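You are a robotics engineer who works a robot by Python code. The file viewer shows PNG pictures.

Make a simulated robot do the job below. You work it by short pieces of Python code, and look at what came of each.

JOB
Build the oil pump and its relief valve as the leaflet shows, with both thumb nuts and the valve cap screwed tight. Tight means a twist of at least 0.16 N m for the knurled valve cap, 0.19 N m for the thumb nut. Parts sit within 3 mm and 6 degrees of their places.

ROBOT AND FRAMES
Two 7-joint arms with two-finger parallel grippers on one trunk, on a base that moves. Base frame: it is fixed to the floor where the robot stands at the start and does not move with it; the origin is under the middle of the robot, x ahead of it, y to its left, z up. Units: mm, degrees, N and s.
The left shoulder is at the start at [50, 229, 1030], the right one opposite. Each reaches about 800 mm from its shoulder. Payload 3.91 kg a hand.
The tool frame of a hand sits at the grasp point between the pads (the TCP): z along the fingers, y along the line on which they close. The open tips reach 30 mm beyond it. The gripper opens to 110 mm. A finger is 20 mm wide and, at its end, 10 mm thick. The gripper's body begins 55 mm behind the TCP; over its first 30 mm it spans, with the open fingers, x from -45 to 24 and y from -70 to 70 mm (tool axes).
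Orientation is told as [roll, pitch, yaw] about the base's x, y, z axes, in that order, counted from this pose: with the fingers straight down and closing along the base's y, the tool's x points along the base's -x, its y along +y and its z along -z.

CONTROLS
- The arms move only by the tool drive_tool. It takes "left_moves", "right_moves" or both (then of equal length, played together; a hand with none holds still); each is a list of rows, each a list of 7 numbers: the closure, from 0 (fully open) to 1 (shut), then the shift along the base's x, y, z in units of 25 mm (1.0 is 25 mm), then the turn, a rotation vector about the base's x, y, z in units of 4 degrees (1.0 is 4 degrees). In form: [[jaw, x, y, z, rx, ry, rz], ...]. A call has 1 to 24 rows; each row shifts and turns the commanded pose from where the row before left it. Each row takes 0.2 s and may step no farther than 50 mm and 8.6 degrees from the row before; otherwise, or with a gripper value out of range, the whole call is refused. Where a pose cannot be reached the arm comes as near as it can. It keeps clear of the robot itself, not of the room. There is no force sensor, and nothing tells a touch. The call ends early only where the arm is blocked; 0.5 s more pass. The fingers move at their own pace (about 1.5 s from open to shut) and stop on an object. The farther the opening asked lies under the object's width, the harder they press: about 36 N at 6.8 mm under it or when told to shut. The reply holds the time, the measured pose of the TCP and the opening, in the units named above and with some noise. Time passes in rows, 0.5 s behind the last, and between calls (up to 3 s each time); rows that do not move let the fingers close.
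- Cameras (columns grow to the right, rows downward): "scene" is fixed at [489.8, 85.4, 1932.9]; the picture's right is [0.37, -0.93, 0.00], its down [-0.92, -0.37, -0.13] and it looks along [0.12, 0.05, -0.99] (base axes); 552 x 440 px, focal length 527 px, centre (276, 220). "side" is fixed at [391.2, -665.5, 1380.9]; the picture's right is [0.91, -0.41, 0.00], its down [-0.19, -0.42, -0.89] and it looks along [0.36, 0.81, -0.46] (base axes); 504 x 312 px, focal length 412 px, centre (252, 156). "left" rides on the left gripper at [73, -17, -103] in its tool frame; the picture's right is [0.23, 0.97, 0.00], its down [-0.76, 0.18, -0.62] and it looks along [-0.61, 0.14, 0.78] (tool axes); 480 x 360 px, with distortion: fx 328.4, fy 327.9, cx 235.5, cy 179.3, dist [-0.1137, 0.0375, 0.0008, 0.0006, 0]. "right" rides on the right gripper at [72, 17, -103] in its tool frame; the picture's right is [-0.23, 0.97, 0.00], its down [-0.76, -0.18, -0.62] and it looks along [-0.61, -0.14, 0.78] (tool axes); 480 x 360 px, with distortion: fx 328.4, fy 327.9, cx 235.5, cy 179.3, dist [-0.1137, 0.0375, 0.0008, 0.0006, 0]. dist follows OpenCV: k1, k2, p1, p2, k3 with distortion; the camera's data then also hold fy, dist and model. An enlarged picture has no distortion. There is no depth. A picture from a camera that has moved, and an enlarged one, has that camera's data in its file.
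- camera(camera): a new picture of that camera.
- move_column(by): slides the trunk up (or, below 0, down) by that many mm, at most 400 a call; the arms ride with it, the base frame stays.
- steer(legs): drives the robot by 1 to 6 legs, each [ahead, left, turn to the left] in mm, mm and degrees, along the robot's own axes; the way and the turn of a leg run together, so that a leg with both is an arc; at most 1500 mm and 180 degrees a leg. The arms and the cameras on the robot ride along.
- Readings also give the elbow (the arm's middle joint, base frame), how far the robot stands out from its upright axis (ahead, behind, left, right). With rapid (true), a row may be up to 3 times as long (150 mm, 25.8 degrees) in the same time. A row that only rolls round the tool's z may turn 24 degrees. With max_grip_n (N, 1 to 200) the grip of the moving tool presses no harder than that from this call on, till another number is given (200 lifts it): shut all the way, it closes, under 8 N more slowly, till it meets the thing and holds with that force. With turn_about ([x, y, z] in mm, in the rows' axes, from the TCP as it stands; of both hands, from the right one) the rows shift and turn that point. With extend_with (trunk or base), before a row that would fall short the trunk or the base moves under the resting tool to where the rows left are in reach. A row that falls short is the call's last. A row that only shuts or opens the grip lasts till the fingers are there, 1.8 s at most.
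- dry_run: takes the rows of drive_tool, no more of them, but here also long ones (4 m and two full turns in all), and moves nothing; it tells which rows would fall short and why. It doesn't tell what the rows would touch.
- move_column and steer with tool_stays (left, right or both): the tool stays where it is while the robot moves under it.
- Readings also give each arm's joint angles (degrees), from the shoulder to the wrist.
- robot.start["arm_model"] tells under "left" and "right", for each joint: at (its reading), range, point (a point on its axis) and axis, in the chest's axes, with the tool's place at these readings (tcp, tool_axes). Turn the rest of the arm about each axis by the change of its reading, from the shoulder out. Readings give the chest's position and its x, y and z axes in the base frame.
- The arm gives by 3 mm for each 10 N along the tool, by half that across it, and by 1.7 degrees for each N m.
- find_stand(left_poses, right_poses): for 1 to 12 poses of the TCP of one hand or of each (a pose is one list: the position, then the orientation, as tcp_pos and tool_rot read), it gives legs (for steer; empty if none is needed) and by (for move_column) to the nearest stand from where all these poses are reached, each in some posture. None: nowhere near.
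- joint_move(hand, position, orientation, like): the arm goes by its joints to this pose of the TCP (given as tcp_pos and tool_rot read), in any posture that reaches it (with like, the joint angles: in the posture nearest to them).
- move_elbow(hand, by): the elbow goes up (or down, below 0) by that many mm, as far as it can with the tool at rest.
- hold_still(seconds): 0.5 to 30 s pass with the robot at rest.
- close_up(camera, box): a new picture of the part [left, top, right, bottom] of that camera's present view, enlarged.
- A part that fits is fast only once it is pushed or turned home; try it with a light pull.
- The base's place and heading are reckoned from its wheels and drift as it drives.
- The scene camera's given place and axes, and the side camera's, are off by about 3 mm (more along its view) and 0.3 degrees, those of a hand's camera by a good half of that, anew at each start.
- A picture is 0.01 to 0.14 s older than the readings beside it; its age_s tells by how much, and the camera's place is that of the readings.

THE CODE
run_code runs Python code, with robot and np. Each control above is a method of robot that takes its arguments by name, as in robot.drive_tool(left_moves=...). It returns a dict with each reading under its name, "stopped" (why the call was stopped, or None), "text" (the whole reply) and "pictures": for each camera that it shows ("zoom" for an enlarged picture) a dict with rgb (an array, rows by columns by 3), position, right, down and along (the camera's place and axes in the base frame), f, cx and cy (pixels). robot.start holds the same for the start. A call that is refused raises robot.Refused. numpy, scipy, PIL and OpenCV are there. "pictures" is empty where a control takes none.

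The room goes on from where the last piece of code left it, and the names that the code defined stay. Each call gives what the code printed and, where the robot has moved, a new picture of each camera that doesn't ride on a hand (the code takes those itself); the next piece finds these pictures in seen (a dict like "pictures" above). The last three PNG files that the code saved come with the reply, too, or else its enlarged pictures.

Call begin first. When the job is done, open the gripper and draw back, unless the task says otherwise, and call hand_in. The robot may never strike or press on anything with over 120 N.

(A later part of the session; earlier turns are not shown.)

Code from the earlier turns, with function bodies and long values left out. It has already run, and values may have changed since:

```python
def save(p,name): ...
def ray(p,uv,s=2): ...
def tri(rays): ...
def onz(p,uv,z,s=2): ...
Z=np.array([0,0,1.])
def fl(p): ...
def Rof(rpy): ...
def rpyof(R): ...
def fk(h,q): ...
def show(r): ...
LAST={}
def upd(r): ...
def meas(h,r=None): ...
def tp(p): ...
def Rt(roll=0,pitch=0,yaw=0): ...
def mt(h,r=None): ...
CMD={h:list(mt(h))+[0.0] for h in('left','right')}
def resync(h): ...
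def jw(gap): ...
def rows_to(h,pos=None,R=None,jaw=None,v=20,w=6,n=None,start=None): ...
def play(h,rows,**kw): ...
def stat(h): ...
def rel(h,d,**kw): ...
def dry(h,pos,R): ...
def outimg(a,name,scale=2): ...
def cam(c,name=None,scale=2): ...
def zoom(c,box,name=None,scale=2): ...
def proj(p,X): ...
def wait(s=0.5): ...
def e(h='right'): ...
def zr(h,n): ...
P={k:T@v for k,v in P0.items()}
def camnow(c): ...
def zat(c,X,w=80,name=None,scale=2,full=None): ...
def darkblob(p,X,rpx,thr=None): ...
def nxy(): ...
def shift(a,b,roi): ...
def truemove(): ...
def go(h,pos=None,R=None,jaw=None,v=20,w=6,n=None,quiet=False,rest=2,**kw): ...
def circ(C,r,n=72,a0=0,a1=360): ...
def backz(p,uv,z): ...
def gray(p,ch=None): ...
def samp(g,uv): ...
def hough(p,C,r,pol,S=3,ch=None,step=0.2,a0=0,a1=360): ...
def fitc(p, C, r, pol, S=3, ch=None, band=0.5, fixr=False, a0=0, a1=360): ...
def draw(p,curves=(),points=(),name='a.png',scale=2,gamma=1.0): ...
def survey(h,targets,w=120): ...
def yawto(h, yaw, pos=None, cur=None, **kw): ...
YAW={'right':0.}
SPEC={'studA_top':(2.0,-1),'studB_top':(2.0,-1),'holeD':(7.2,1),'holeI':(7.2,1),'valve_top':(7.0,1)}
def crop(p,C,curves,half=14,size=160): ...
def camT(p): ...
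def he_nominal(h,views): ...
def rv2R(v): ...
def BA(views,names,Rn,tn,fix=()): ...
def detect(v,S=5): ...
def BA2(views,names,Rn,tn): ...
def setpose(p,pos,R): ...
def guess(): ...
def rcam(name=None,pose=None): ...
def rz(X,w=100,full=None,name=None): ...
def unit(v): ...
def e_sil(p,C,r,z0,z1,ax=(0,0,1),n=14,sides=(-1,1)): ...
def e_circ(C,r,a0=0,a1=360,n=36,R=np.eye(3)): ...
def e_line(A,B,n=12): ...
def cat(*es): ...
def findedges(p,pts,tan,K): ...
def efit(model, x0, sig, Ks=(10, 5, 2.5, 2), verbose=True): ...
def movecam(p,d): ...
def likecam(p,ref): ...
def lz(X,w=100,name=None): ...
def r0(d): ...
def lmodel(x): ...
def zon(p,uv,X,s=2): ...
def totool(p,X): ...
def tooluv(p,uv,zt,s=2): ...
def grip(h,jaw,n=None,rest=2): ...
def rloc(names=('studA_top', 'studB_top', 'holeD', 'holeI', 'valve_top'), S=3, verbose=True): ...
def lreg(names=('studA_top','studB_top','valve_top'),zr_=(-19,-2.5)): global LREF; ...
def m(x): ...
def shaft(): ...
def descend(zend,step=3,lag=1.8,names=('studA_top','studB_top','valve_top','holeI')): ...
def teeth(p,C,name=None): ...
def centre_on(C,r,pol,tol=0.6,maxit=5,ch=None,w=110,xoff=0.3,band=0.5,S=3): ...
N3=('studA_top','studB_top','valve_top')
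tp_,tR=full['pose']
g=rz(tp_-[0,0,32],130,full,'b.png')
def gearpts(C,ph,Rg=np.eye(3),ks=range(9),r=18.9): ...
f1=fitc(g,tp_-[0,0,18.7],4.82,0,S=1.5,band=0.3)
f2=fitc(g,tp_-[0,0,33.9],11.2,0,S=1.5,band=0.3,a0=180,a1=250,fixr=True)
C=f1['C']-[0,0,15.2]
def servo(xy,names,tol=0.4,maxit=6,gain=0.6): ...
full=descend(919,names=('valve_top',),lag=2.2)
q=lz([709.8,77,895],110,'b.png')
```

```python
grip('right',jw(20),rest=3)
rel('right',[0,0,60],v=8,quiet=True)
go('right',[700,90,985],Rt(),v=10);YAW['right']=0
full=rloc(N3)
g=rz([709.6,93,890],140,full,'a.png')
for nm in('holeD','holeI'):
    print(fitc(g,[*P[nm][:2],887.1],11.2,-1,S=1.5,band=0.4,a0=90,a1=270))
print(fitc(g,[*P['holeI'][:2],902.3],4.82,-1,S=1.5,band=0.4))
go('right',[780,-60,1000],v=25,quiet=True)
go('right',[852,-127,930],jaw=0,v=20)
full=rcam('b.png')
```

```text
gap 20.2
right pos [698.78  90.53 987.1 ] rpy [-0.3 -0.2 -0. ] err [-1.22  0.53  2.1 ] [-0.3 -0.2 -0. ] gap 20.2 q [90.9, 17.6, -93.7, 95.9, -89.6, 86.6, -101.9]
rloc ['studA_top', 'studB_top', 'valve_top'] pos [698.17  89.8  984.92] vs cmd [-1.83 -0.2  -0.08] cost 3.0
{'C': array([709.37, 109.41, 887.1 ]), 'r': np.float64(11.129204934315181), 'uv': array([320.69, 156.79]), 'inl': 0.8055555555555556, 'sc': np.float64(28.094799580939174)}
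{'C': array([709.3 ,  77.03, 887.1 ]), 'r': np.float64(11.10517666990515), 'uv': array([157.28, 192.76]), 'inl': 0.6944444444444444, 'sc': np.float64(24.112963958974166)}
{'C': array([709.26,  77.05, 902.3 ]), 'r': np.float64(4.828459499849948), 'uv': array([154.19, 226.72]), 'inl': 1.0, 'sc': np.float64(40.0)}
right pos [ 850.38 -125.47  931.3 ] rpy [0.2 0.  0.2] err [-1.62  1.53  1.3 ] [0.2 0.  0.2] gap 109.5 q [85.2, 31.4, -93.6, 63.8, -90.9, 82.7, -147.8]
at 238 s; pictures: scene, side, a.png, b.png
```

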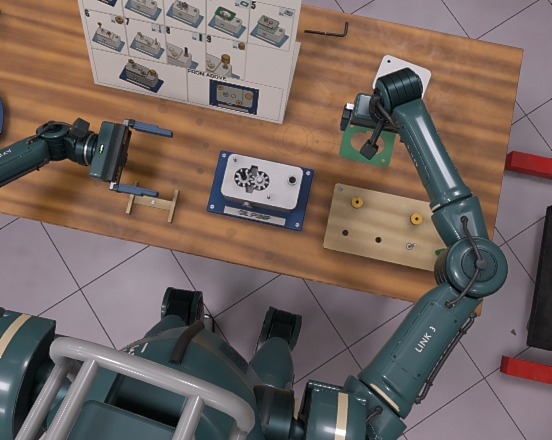

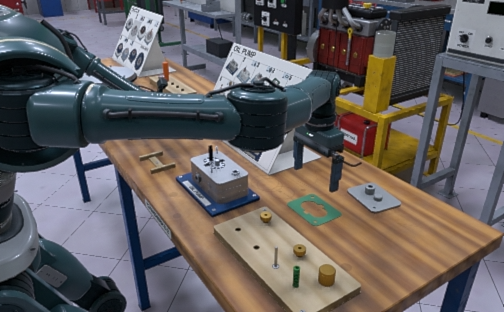

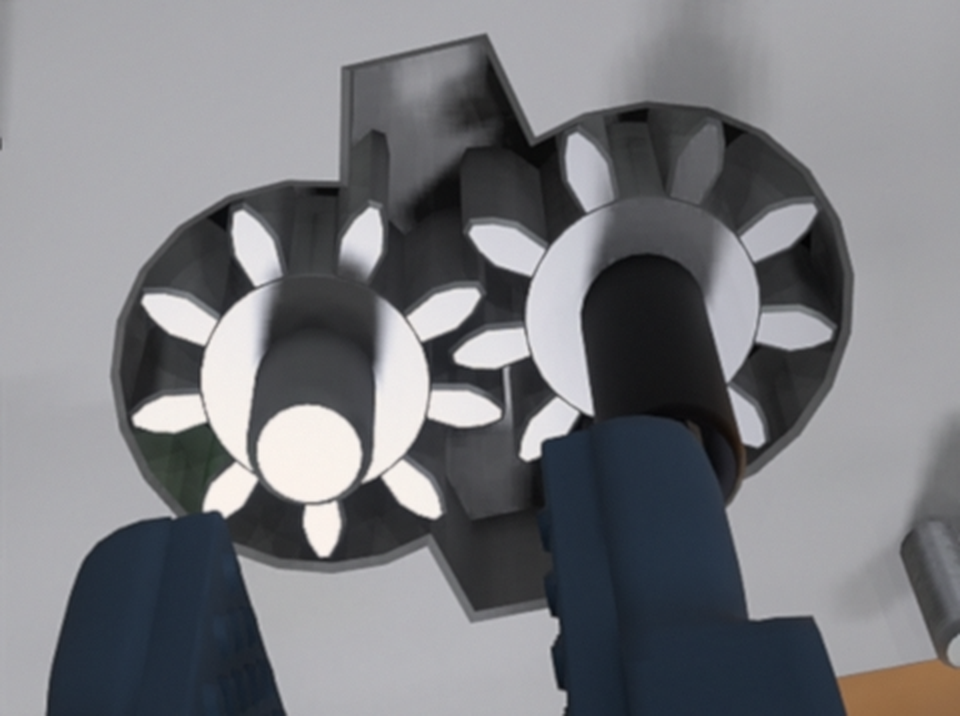

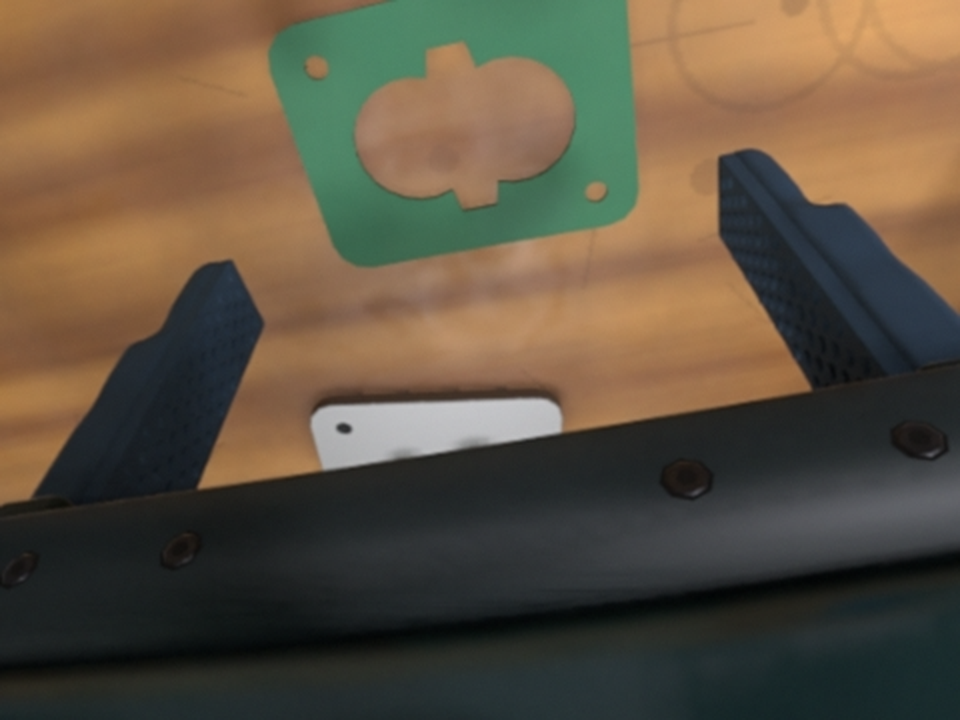

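```python
GCH=[1,-1,0]
def gholes(full,h1,h2,S=5,ch=GCH,pol=-1,r=3.5,w=80):
    out=[]
    for X in (h1,h2):
        p=rz(X,w,full);f=fitc(p,X,r,pol,S=S,band=0.5,ch=ch);out.append((p,f))
    return out
o=gholes(full,[884,-87,819],[822,-168,819])
for p,f in o: print(f)
d=np.linalg.norm(o[0][1]['C']-o[1][1]['C']);zc=full['position'][2];print(d,'z',zc-(zc-819)*102.1/d)
draw(o[0][0],[circ(o[0][1]['C'],o[0][1]['r'])],name='a.png')
g=rz([852,-127,819],230,full,'b.png')
q=zoom('side',[275,185,359,237],'c.png')
```

```text
{'C': array([883.2 , -89.09, 819.  ]), 'r': np.float64(3.5939569221225125), 'uv': array([218.86, 181.25]), 'inl': 0.7916666666666666, 'sc': np.float64(36.78763409957597)}
{'C': array([ 820.93, -169.46,  819.  ]), 'r': np.float64(3.59827207406178), 'uv': array([228.39, 174.98]), 'inl': 0.9861111111111112, 'sc': np.float64(39.871727626868946)}
101.66930385446136 z 818.0944141937805
at 238 s; pictures: a.png, b.png, c.png
```

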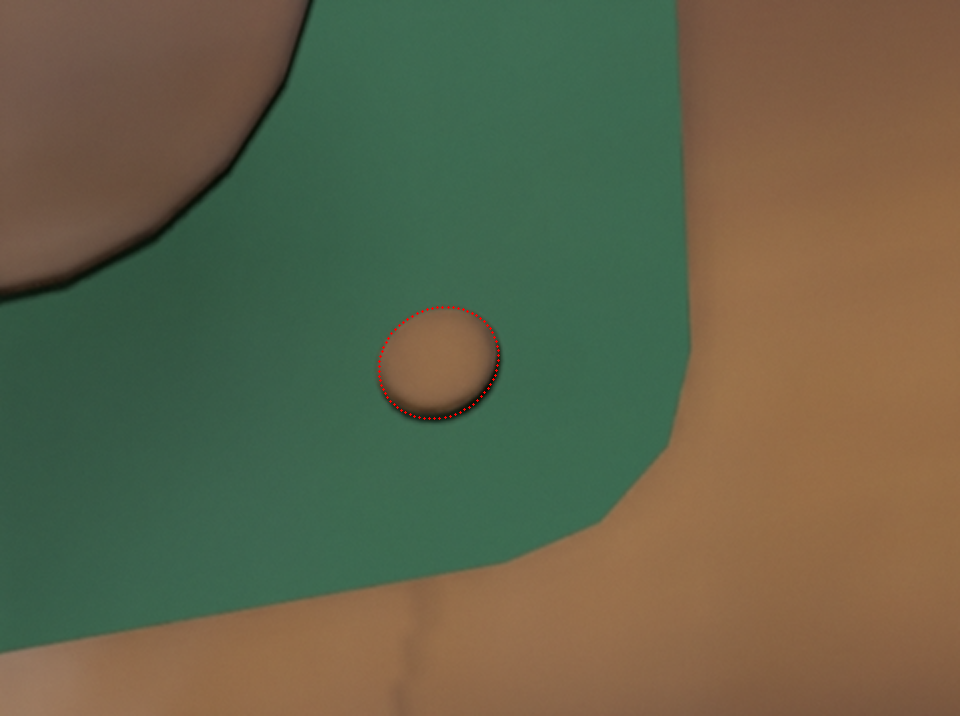

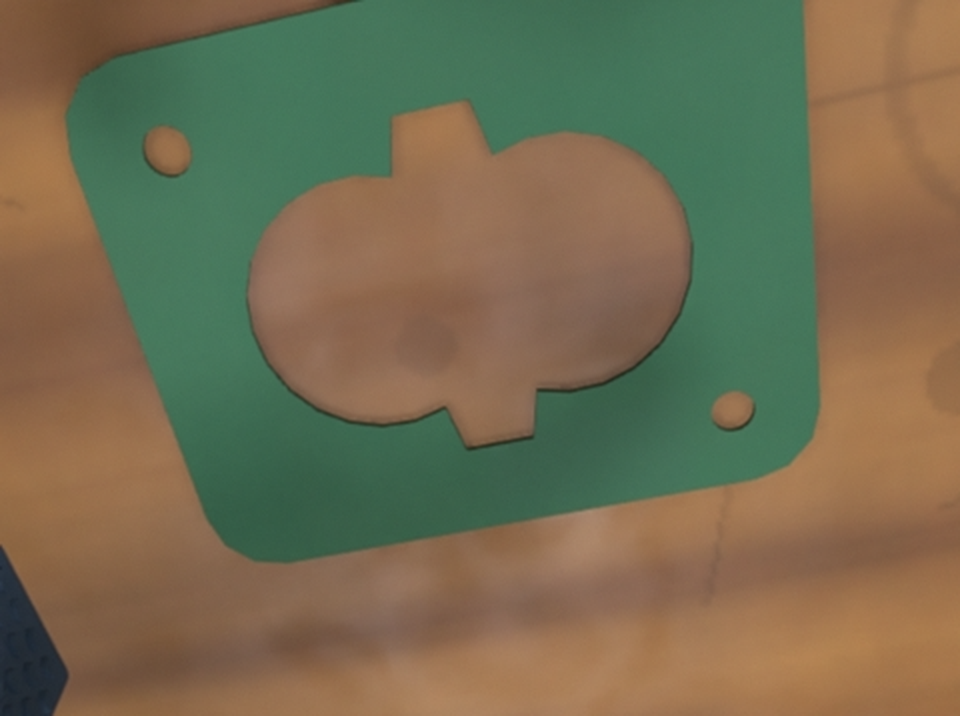

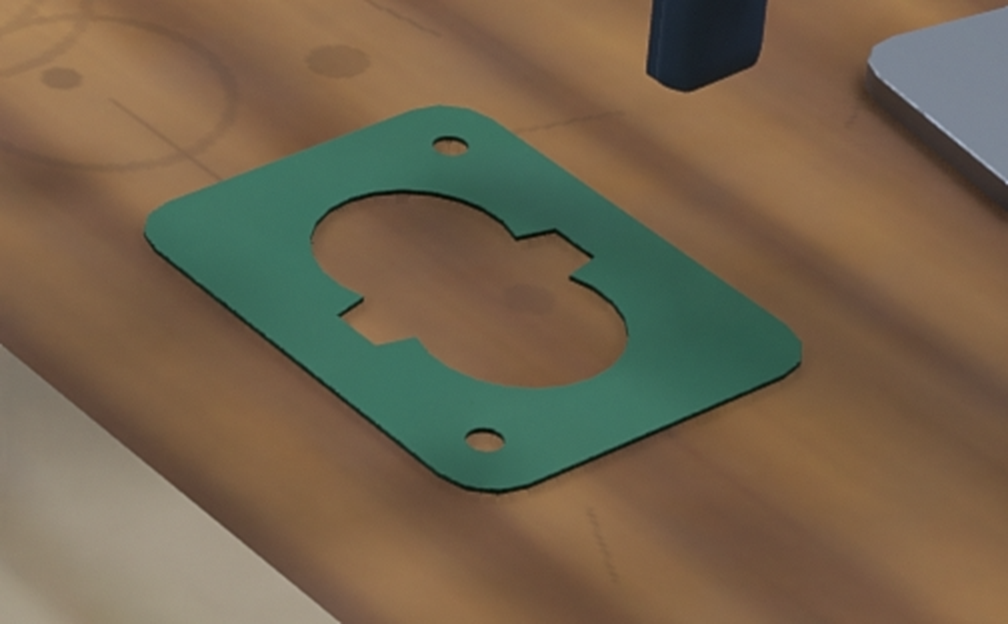

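```python
ZG=818.1
def gpose(full,h1,h2,S=5,**kw):
    o=gholes(full,h1,h2,S,**kw);a,b=o[0][1]['C'],o[1][1]['C'];c=full['position']
    k=102.1/np.linalg.norm(a-b);a=c+(a-c)*k;b=c+(b-c)*k
    yaw=np.degrees(np.arctan2(*(a-b)[1::-1]))-53.82
    print('holes',a,b,'mid',(a+b)/2,'yaw %.2f'%yaw,'inl',o[0][1]['inl'],o[1][1]['inl'],'mid in tool',totool(full,(a+b)/2));return a,b,yaw
ga,gb,gy=gpose(full,[883.2,-89.1,819],[821,-169.5,819],2);gc=(ga+gb)/2
Rg=rv2R([0,0,gy])
for uv in [(500,524),(700,490),(812,200),(140,345),(220,31)]: print((onz(g,uv,ZG)-gc)@Rg)
yawto('right',-90+gy,[gc[0],gc[1],900])
go('right',[gc[0],gc[1],860],jaw=jw(98),v=8)
full=rcam('a.png');ga,gb,gy=gpose(full,ga,gb,4)
q=zoom('side',[275,175,359,227],'c.png')
```

```text
holes [883.67 -89.02 818.  ] [ 821.11 -169.71  818.  ] mid [ 852.39 -129.36  818.  ] yaw -1.60 inl 0.8333333333333334 0.9861111111111112 mid in tool [ -1.17  -3.19 111.71]
[44.03 -3.    0.1 ]
[44.39 34.17  0.1 ]
[-3.02 56.36  0.1 ]
[ -1.68 -56.4    0.1 ]
[-44.27 -27.91   0.1 ]
right pos [ 851.29 -129.69  901.3 ] rpy [ -0.3   0.  -91.7] err [-1.09 -0.32  1.3 ] [ 0.01  0.3  -0.1 ] gap 109.5 q [82.8, 30.6, -94.9, 61.6, -91.3, 79.7, -57.2]
right pos [ 852.06 -127.58  861.8 ] rpy [  0.    0.  -91.6] err [-0.33  1.78  1.8 ] [0. 0. 0.] gap 97.6 q [78.8, 28.9, -95.5, 58.2, -92.6, 75.5, -58.4]
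holes [883.26 -89.05 818.95] [ 820.74 -169.77  818.95] mid [ 852.   -129.41  818.95] yaw -1.58 inl 1.0 0.7222222222222222 mid in tool [-0.6  -0.15 40.99]
at 243 s; pictures: scene, side, a.png, c.png
```

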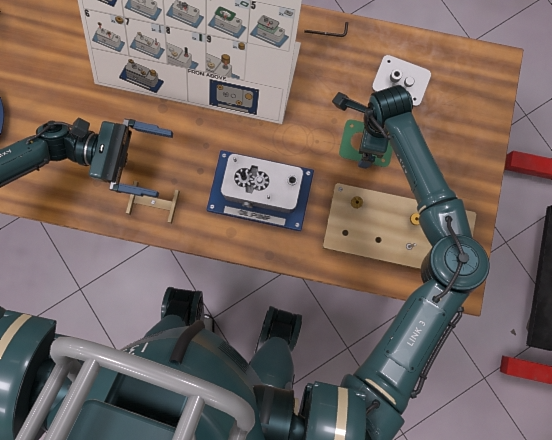

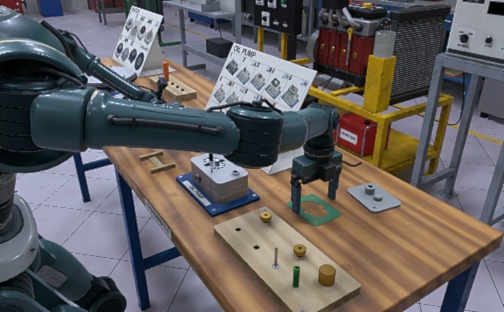

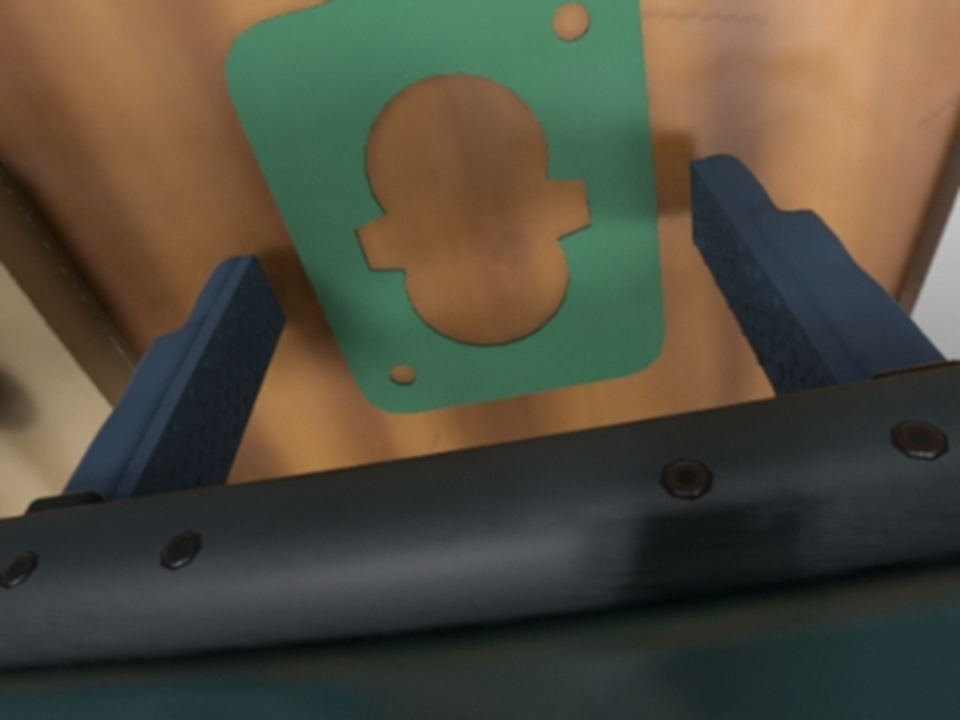

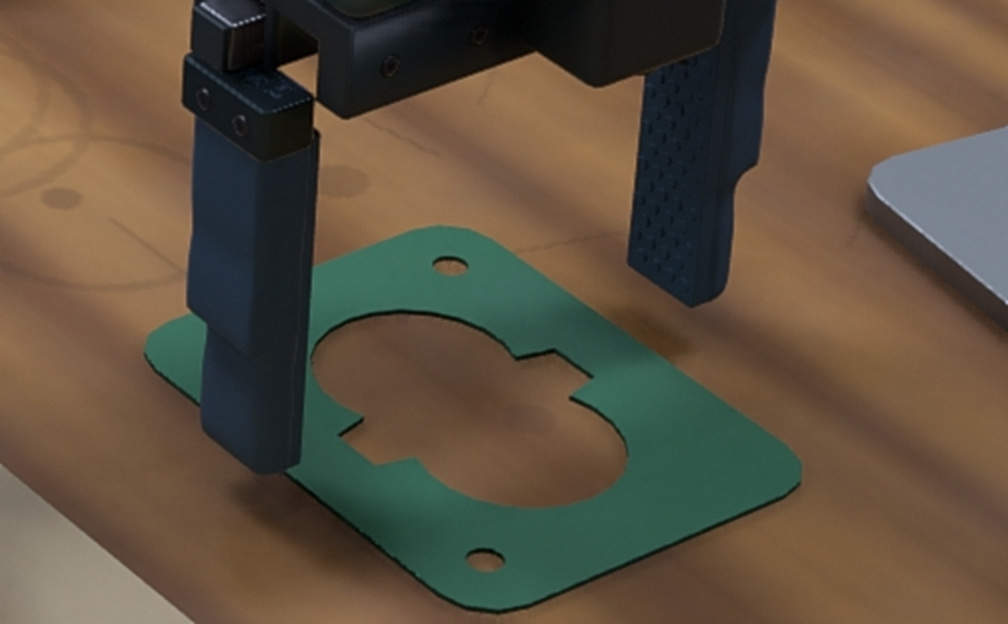

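```python
rel('right',[0,-0.4,-7],v=2,quiet=True)
for i in range(6):
    full=rcam();ga,gb,gy=gpose(full,ga,gb,3);stat('right')
    t=totool(full,(ga+gb)/2)
    pred=CMD['right'][0][2]-818.6
    print('   cmd height',pred,'seen',t[2])
    if t[2]-pred>1.3: break
    rel('right',[0,0,-1.3],v=1,quiet=True)
outimg(full['rgb'],'a.png')
q=zoom('side',[275,185,359,237],'c.png')
```

```text
holes [883.55 -87.97 819.11] [ 821.04 -168.7   819.11] mid [ 852.29 -128.33  819.11] yaw -1.57 inl 0.875 0.7222222222222222 mid in tool [ 1.75  0.16 33.25]
right pos [ 851.87 -129.88  853.5 ] rpy [  0.    0.  -91.6] err [-0.52 -0.12  0.5 ] [0. 0. 0.] gap 97.6 q [78.1, 28.8, -95.6, 57.5, -92.8, 74.7, -58.9]
   cmd height 34.39999999999975 seen 33.253045329469956
holes [883.76 -88.44 819.29] [ 821.24 -169.16  819.29] mid [ 852.5  -128.8   819.29] yaw -1.58 inl 0.9444444444444444 0.6944444444444444 mid in tool [ 1.69  0.11 32.31]
right pos [ 852.43 -130.79  853.4 ] rpy [  0.    0.  -91.6] err [ 0.04 -1.03  1.7 ] [0. 0. 0.] gap 97.6 q [78.0, 28.7, -95.7, 57.4, -92.8, 74.6, -59.0]
   cmd height 33.099999999999795 seen 32.314774148264746
holes [883.75 -88.48 818.61] [ 821.23 -169.2   818.61] mid [ 852.49 -128.84  818.61] yaw -1.58 inl 1.0 0.7361111111111112 mid in tool [ 1.59  0.15 32.28]
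right pos [ 852.34 -130.67  853.4 ] rpy [  0.    0.  -91.6] err [-0.05 -0.91  3.  ] [0. 0. 0.] gap 97.6 q [78.0, 28.7, -95.7, 57.4, -92.8, 74.6, -59.0]
   cmd height 31.79999999999984 seen 32.27778273290028
holes [883.17 -87.92 818.81] [ 820.64 -168.63  818.81] mid [ 851.91 -128.28  818.81] yaw -1.58 inl 1.0 0.6527777777777778 mid in tool [ 1.19  0.19 30.1 ]
right pos [ 850.98 -128.52  850.6 ] rpy [  0.    0.  -91.6] err [-1.4   1.25  1.5 ] [0. 0. 0.] gap 97.6 q [77.8, 28.5, -95.7, 57.2, -92.9, 74.4, -59.0]
   cmd height 30.499999999999886 seen 30.10126979929032
holes [883.19 -87.98 818.21] [ 820.65 -168.68  818.21] mid [ 851.92 -128.33  818.21] yaw -1.59 inl 1.0 0.6805555555555556 mid in tool [ 1.14  0.2  29.85]
right pos [ 850.98 -128.52  850.3 ] rpy [  0.    0.  -91.6] err [-1.4   1.25  2.5 ] [0. 0. 0.] gap 97.6 q [77.7, 28.5, -95.7, 57.0, -92.8, 74.4, -59.1]
   cmd height 29.199999999999932 seen 29.853375437464933
holes [883.24 -87.87 818.15] [ 820.77 -168.63  818.15] mid [ 852.   -128.25  818.15] yaw -1.54 inl 1.0 0.875 mid in tool [ 1.21  0.32 29.19]
right pos [ 850.89 -128.5   850.3 ] rpy [  0.    0.  -91.6] err [-1.5   1.26  3.8 ] [0. 0. 0.] gap 97.2 q [77.7, 28.5, -95.7, 57.1, -92.9, 74.4, -59.1]
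   cmd height 27.899999999999977 seen 29.192236261930816
at 250 s; pictures: scene, side, a.png, c.png
```

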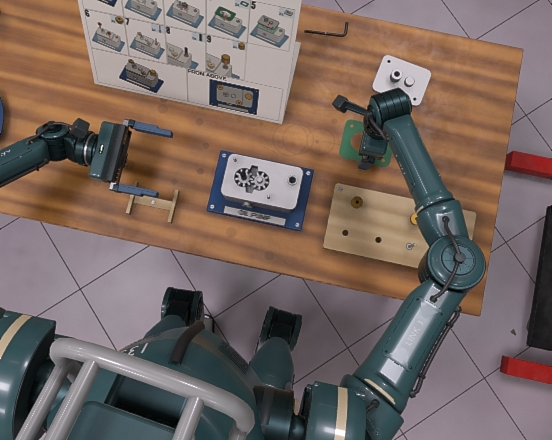

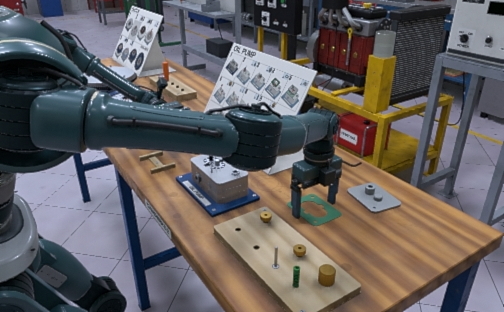

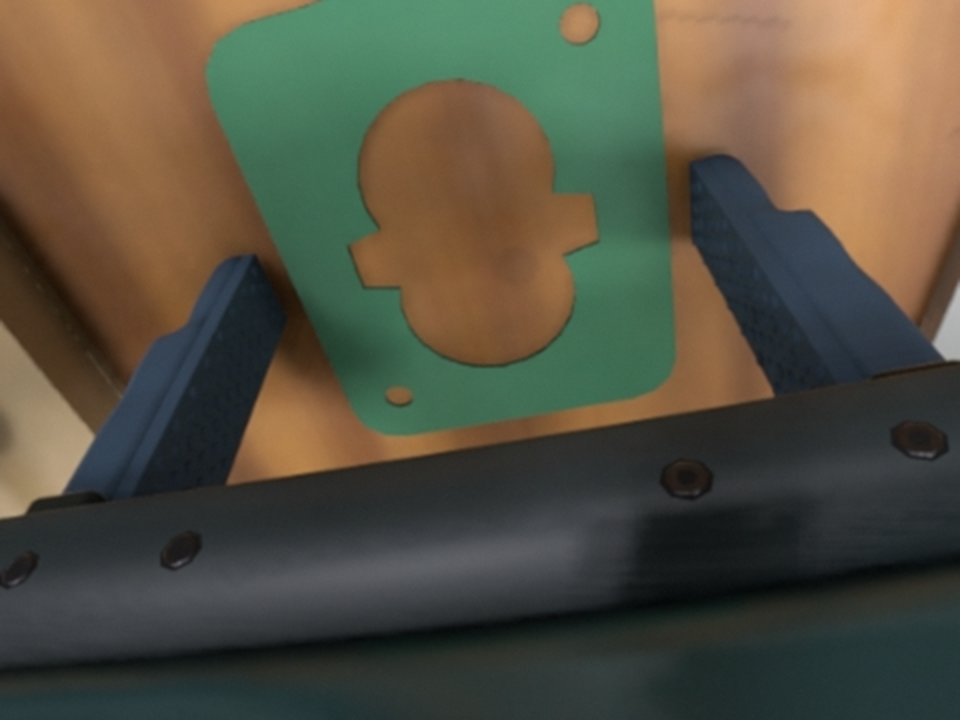

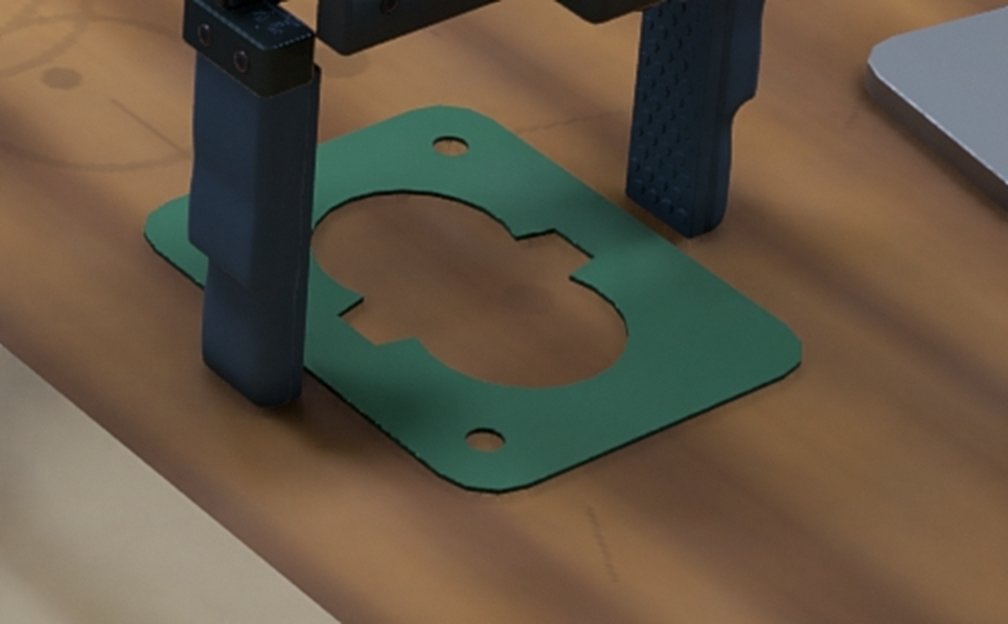

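```python
full=rcam();ga,gb,gy=gpose(full,ga,gb,3)
rel('right',[0,0,0.8]);full=rcam();ga,gb,gy=gpose(full,ga,gb,3)
grip('right',jw(80),8,rest=6)
full=rcam('a.png');ga,gb,gy=gpose(full,ga,gb,3);stat('right')
q=zoom('side',[275,185,359,237],'c.png')
```

```text
holes [883.3  -88.02 816.81] [ 820.73 -168.7   816.81] mid [ 852.01 -128.36  816.81] yaw -1.62 inl 1.0 0.6666666666666666 mid in tool [ 1.11  0.33 29.82]
right pos [ 850.9 -128.4  850.3] rpy [  0.   -0.1 -91.6] err [-1.49  1.36  4.3 ] [-0.1  0.   0. ] gap 97.2 q [77.7, 28.4, -95.7, 57.0, -92.9, 74.5, -59.1]
holes [883.29 -88.01 817.29] [ 820.69 -168.66  817.29] mid [ 851.99 -128.33  817.29] yaw -1.64 inl 1.0 0.6666666666666666 mid in tool [ 1.14  0.31 29.78]
gap 87.8
holes [882.98 -88.1  817.21] [ 820.37 -168.75  817.21] mid [ 851.68 -128.43  817.21] yaw -1.65 inl 1.0 0.6944444444444444 mid in tool [ 0.95 -0.06 29.86]
right pos [ 851.03 -128.22  850.3 ] rpy [  0.   -0.1 -91.6] err [-1.35  1.54  4.3 ] [-0.1  0.   0. ] gap 87.8 q [77.7, 28.3, -95.7, 56.9, -92.9, 74.5, -59.1]
at 253 s; pictures: scene, side, a.png, c.png
```

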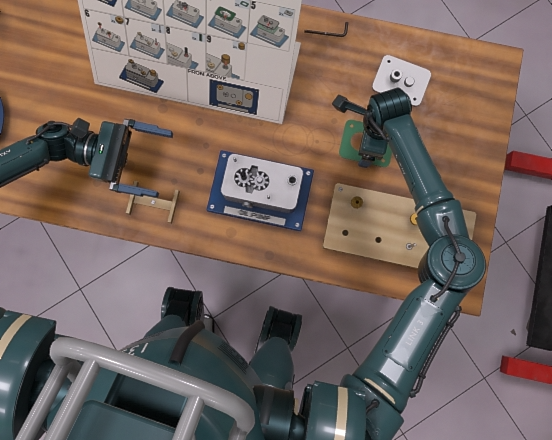

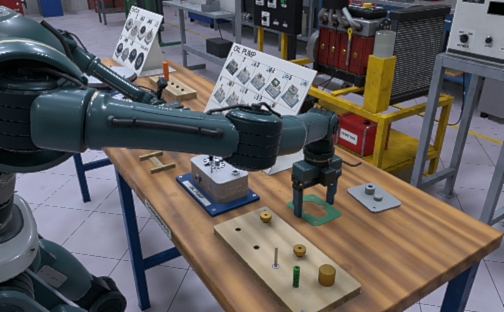

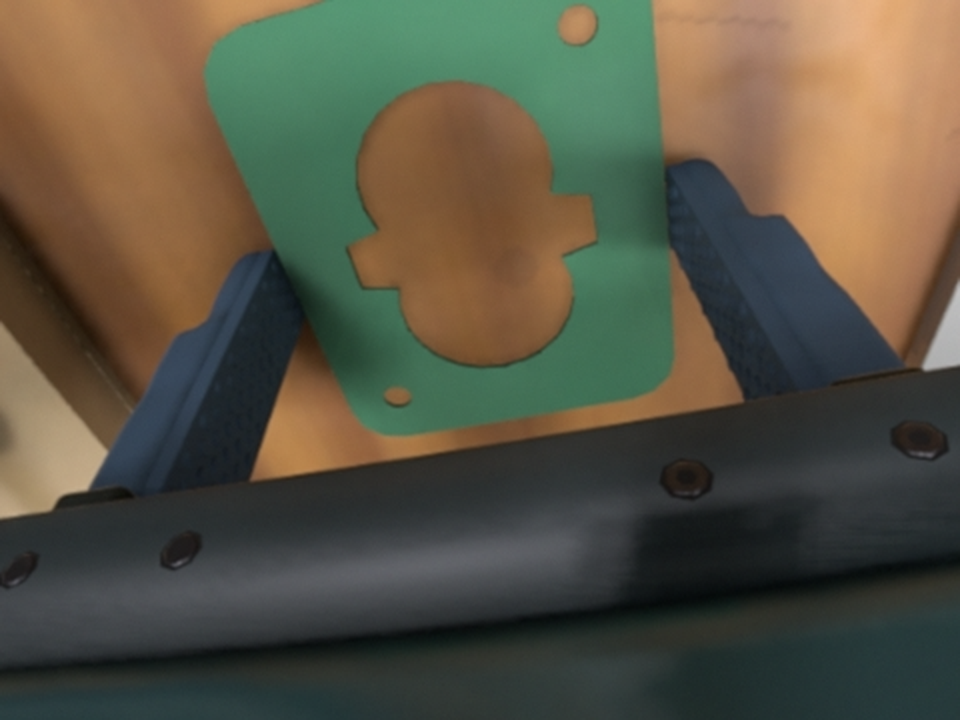

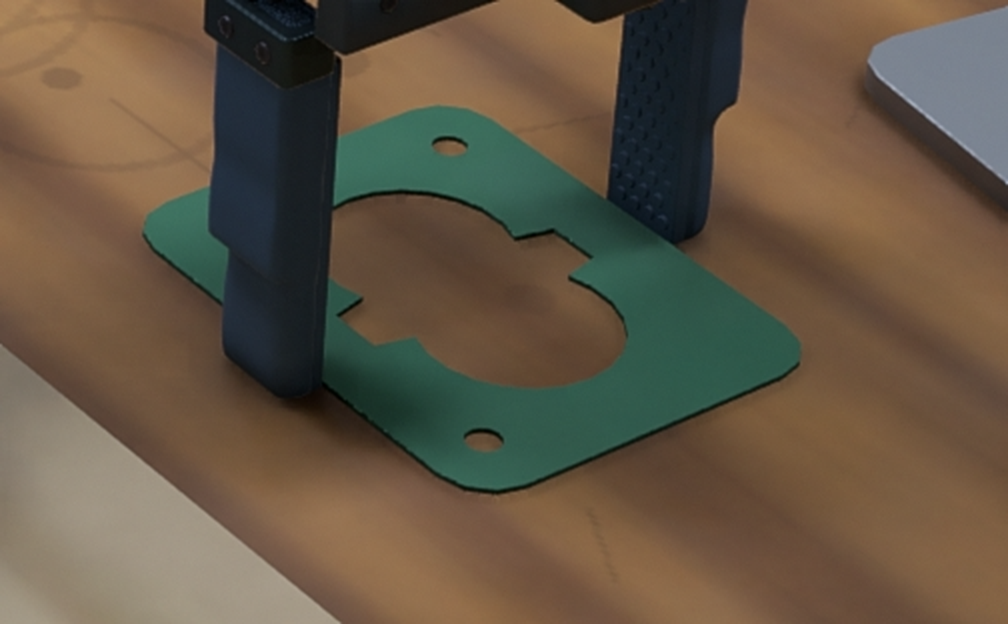

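```python
rel('right',[0,0,8],v=1)
full=rcam('a.png');ga,gb,gy=gpose(full,ga+[0,0,5],gb+[0,0,5],4)
wait(2);print(LAST['right_finger_gap'])
full=rcam('a.png');ga,gb,gy=gpose(full,ga,gb,4)
q=zoom('side',[275,185,359,237],'c.png')
```

```text
right pos [ 851.79 -129.16  855.7 ] rpy [  0.   -0.1 -91.6] err [-0.6  0.6  1.7] [-0.1  0.   0. ] gap 87.8 q [78.3, 28.8, -95.6, 57.7, -92.8, 75.1, -58.8]
holes [883.3  -88.51 824.09] [ 820.68 -169.16  824.09] mid [ 851.99 -128.84  824.09] yaw -1.65 inl 1.0 0.7222222222222222 mid in tool [ 0.96 -0.09 29.81]
87.8
holes [883.31 -88.52 824.05] [ 820.69 -169.15  824.05] mid [ 852.   -128.84  824.05] yaw -1.65 inl 1.0 0.625 mid in tool [ 0.96 -0.08 29.81]
at 257 s; pictures: scene, side, a.png, c.png
```

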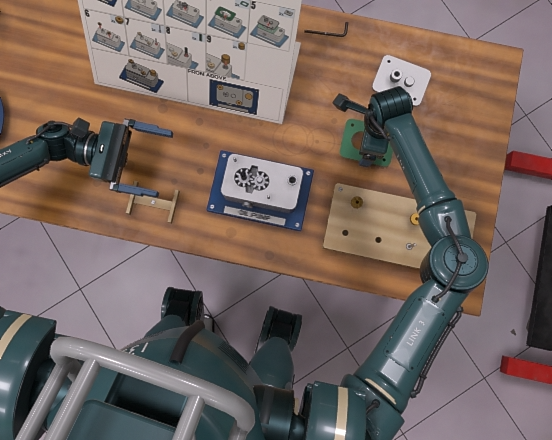

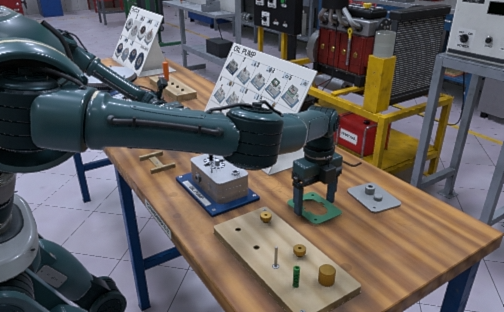

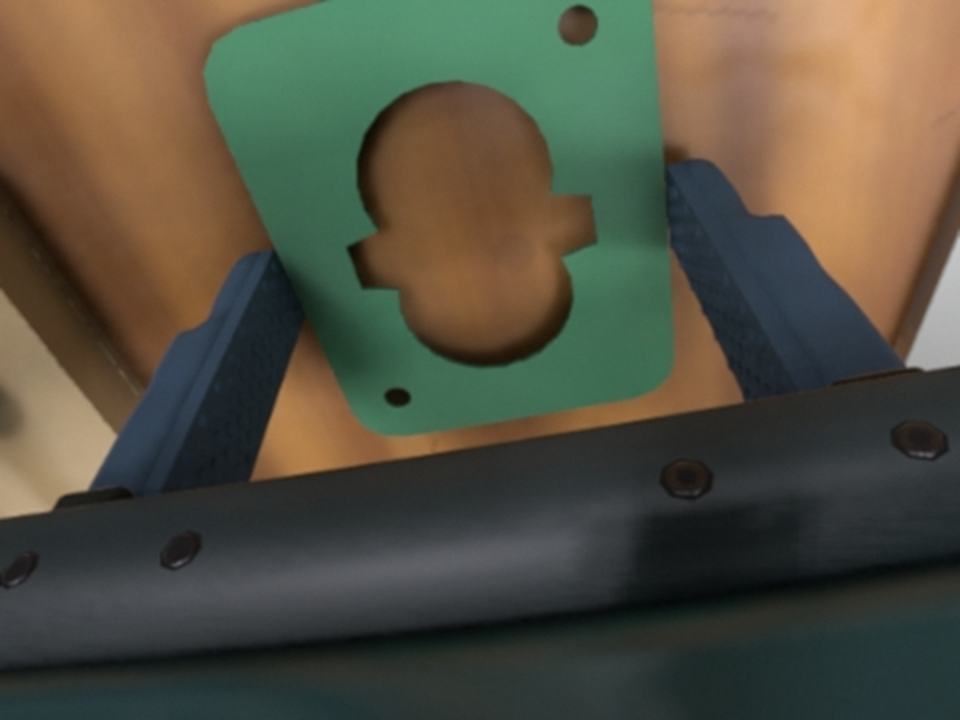

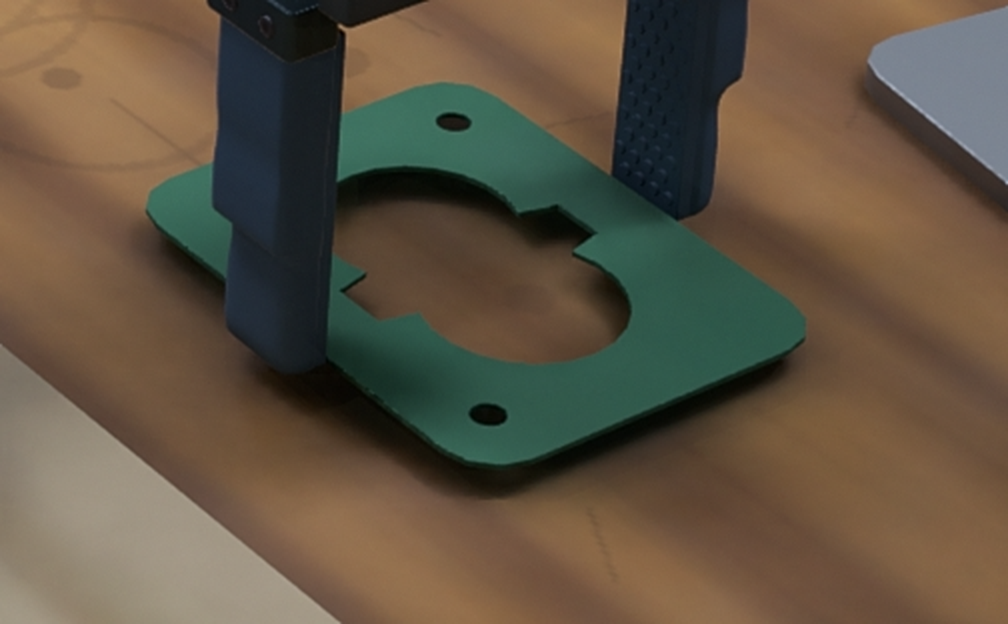

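```python
GA,GB=totool(full,ga),totool(full,gb);print(GA,GB)
rel('right',[0,0,15],v=3,quiet=True)
go('right',[845,-120,975],v=7,quiet=True)
go('right',[720,-20,975],Rt(yaw=-90.58),v=8,quiet=True);YAW['right']=-90.58
print(LAST['right_finger_gap'])
go('right',[709.6,92.3,972],v=8)
full=rcam('a.png');lreg(('studA_top',));q=lz([709.6,100,925],170,'b.png')
```

```text
[42.14 30.1  29.74] [-40.21 -30.25  29.88]
87.8
right pos [708.85  91.87 972.9 ] rpy [  0.   -0.1 -90.7] err [-0.75 -0.43  0.9 ] [-0.1   0.   -0.12] gap 87.8 q [88.6, 16.9, -91.5, 93.5, -91.6, 88.3, -12.9]
  fit [-0.05 -0.05  0.05 -0.    0.   -0.  ] inl 36/36
at 270 s; pictures: scene, side, a.png, b.png
```

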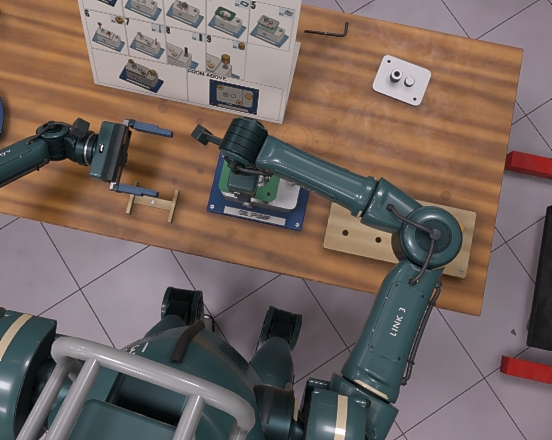

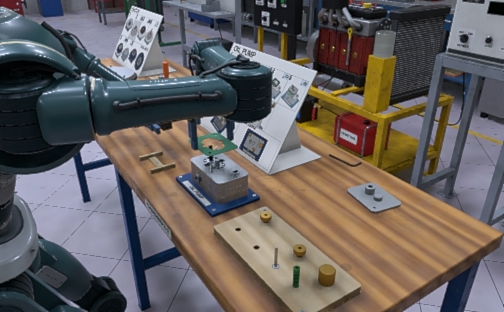

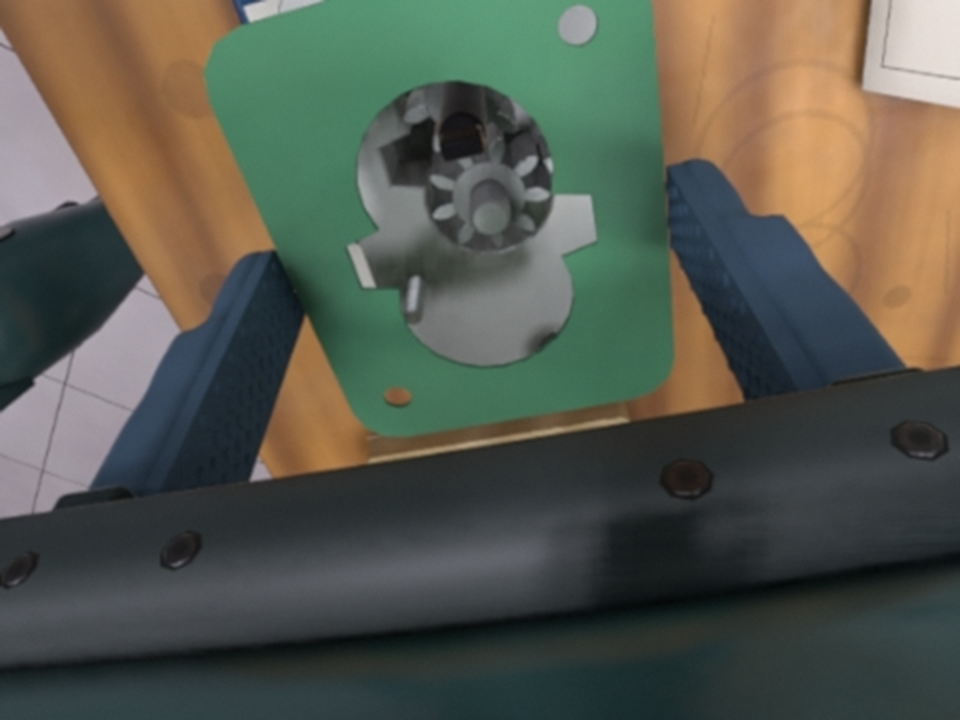

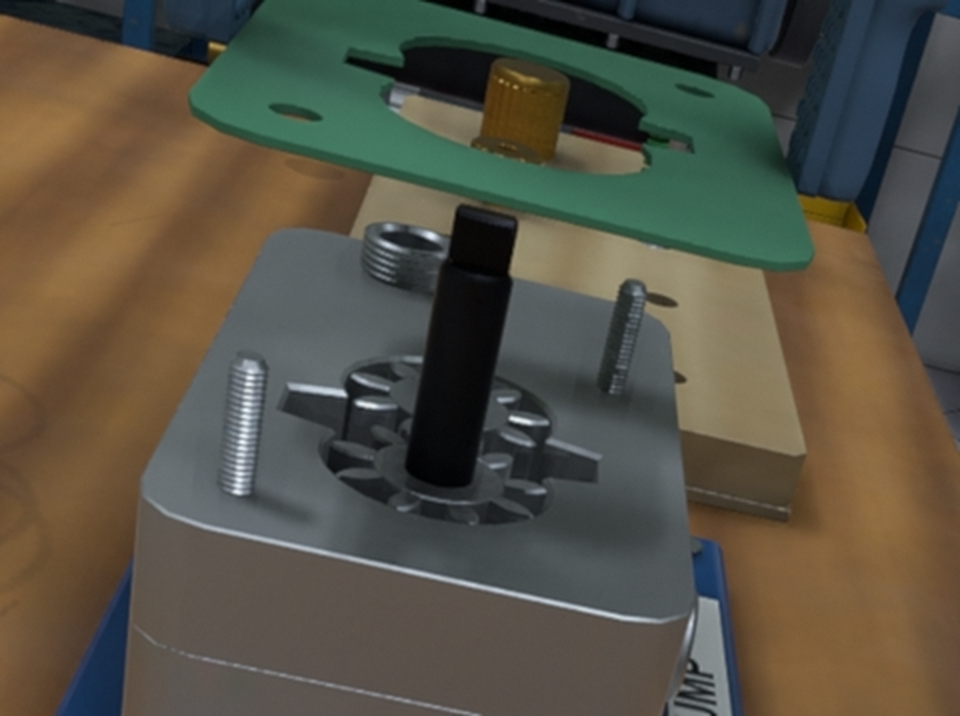

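```python
P['idler_top']=np.array([709.3,77.1,902.3]);SPEC['idler_top']=(4.82,0)
SPEC['studA_top']=(2.0,0);SPEC['studB_top']=(2.0,0)
go('right',[709.8,92.3,943.5],v=3)
full=rloc(('studA_top','idler_top'));outimg(full['rgb'],'a.png')
def inw(full,t): return full['pose'][0]+full['pose'][1]@t
print(inw(full,GA)-P['studA_top'],inw(full,GB)-P['studB_top'])
g=rz(P['studA_top'],80,full);draw(g,[circ(P['studA_top'],2),circ(inw(full,GA),3.6)],name='b.png')
q=lz([709.6,100,908],130);draw(q,[circ(P['studA_top'],2,12),circ(inw(full,GA),3.6,24),circ(inw(full,GB),3.6,24)],name='c.png')
```

```text
right pos [708.09  92.2  946.1 ] rpy [  0.   -0.1 -90.7] err [-1.71 -0.1   2.6 ] [-0.1   0.   -0.12] gap 87.8 q [86.0, 16.5, -93.3, 92.7, -94.2, 85.8, -13.1]
rloc ['studA_top', 'idler_top'] pos [707.7   92.07 943.33] vs cmd [-2.1  -0.23 -0.17] cost 1.5
[-1.83 -0.3   5.04] [-2.05 -0.31  5.12]
at 273 s; pictures: scene, side, a.png, b.png, c.png
```

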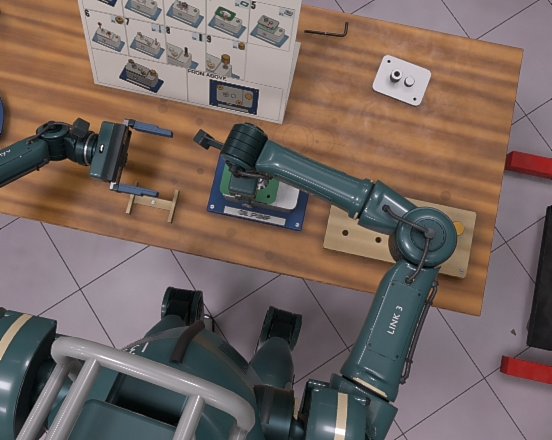

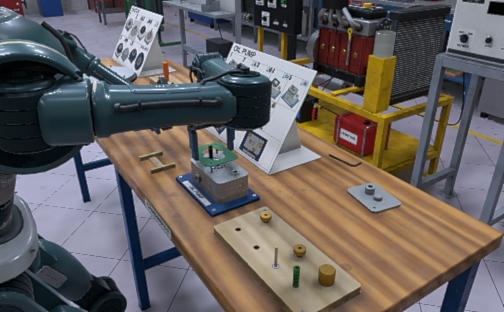

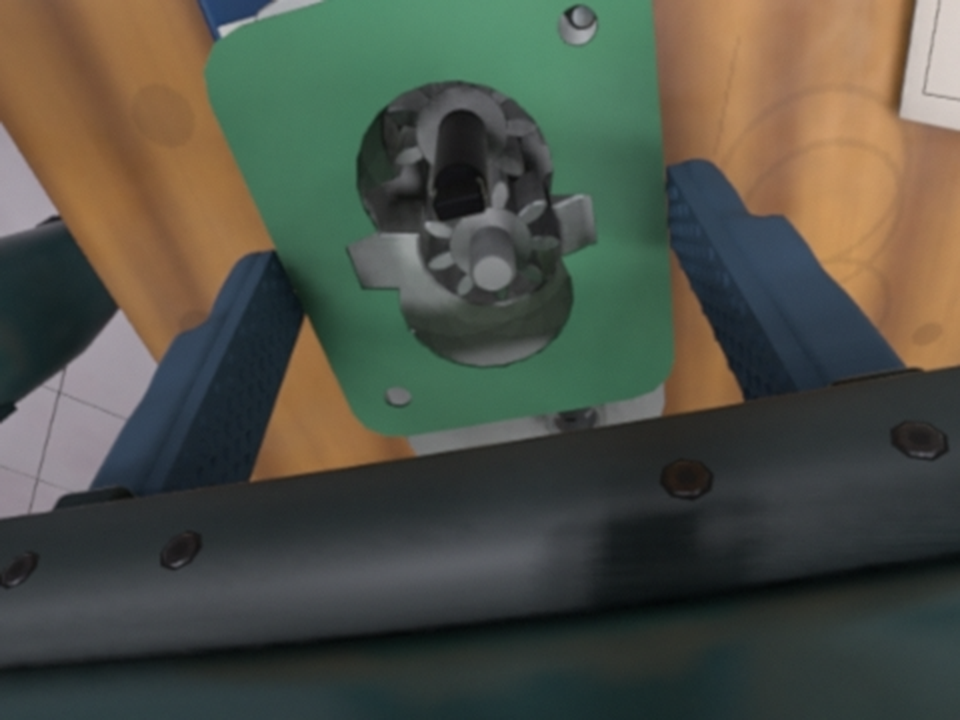

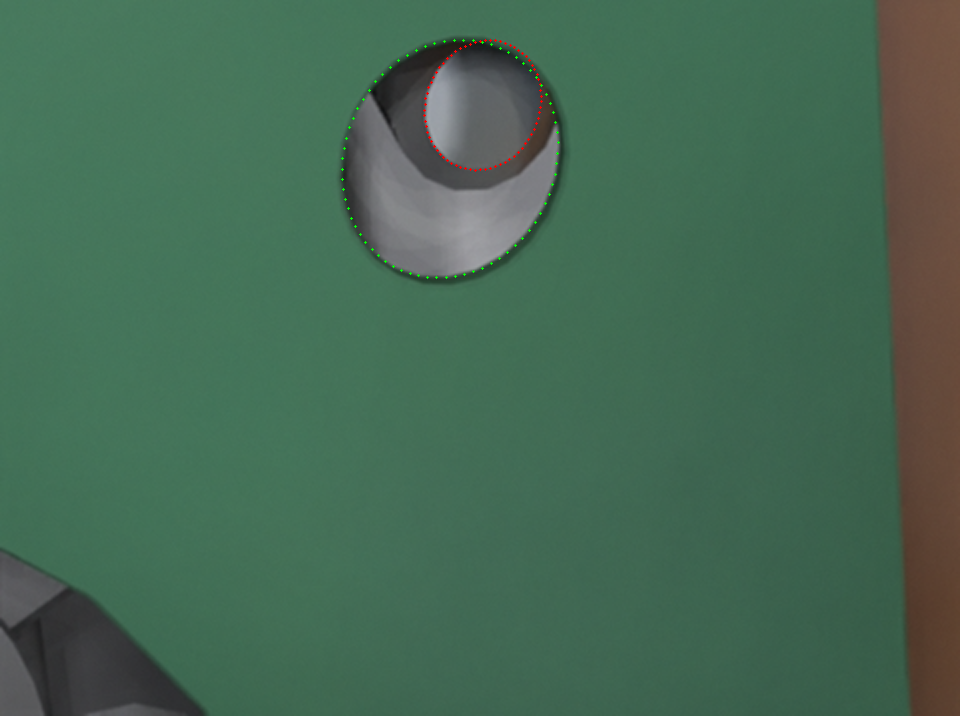

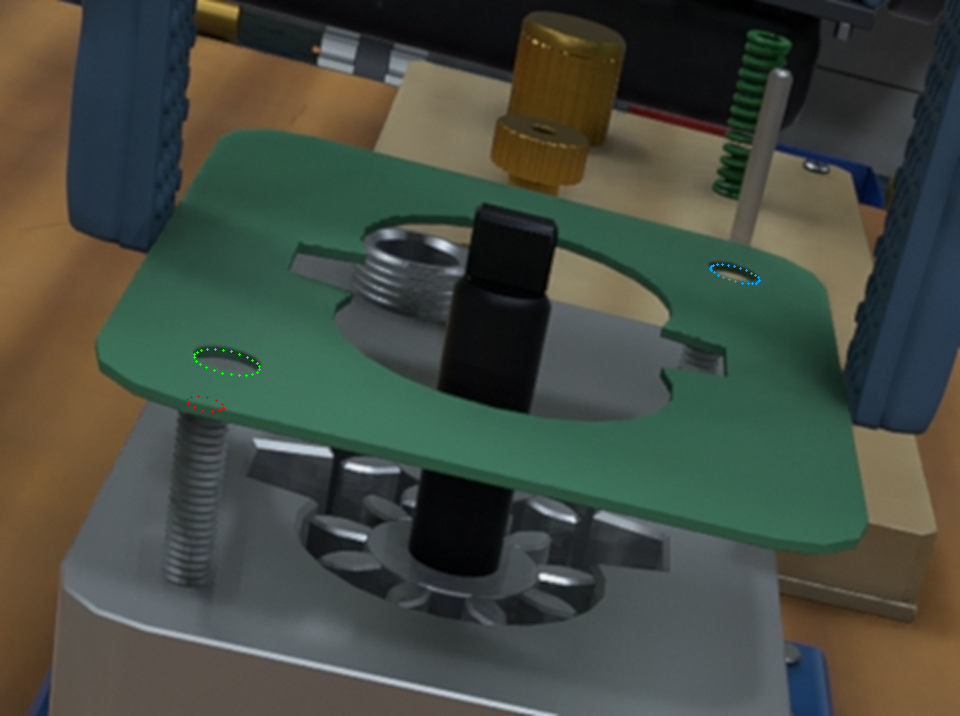

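```python
NG=('studA_top','idler_top')
go('right',CMD['right'][0]+[1.2,0.2,-2],Rt(yaw=-90.48),quiet=True)
full=servo([709.65,92.37],NG,tol=0.45)
print(inw(full,GA)-P['studA_top'],inw(full,GB)-P['studB_top'])
for i in range(4):
    rel('right',[0,0,-1.5],v=1,quiet=True);full=rloc(NG);d=inw(full,(GA+GB)/2)-(P['studA_top']+P['studB_top'])/2;print('   ',d)
    if np.linalg.norm(d[:2])>0.7: rel('right',[-0.6*d[0],-0.6*d[1],0],quiet=True)
outimg(full['rgb'],'a.png')
q=lz([709.6,100,905],130);draw(q,[circ(inw(full,GA),3.6,24),circ(inw(full,GB),3.6,24)],name='c.png')
```

```text
rloc ['studA_top', 'idler_top'] pos [708.81  92.1  941.23] vs cmd [-2.19 -0.4  -0.27] cost 1.6
rloc ['studA_top', 'idler_top'] pos [708.7   92.24 941.3 ] vs cmd [-2.8  -0.42 -0.2 ] cost 2.3
rloc ['studA_top', 'idler_top'] pos [709.79  92.37 941.28] vs cmd [-2.28 -0.37 -0.22] cost 0.7
[ 0.28 -0.02  2.98] [0.01 0.01 3.06]
rloc ['studA_top', 'idler_top'] pos [709.7   92.43 940.16] vs cmd [-2.37 -0.31  0.16] cost 1.1
    [0.06 0.06 1.91]
rloc ['studA_top', 'idler_top'] pos [710.44  92.71 938.36] vs cmd [-1.63 -0.02 -0.14] cost 1.6
    [0.8  0.34 0.11]
rloc ['studA_top', 'idler_top'] pos [709.42  93.31 936.07] vs cmd [-2.18  0.78 -0.93] cost 1.1
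    [-0.23  0.94 -2.18]
rloc ['studA_top', 'idler_top'] pos [708.97  92.22 934.93] vs cmd [-2.77  0.25 -0.57] cost 1.7
    [-0.68 -0.16 -3.33]
at 280 s; pictures: scene, side, a.png, c.png
```

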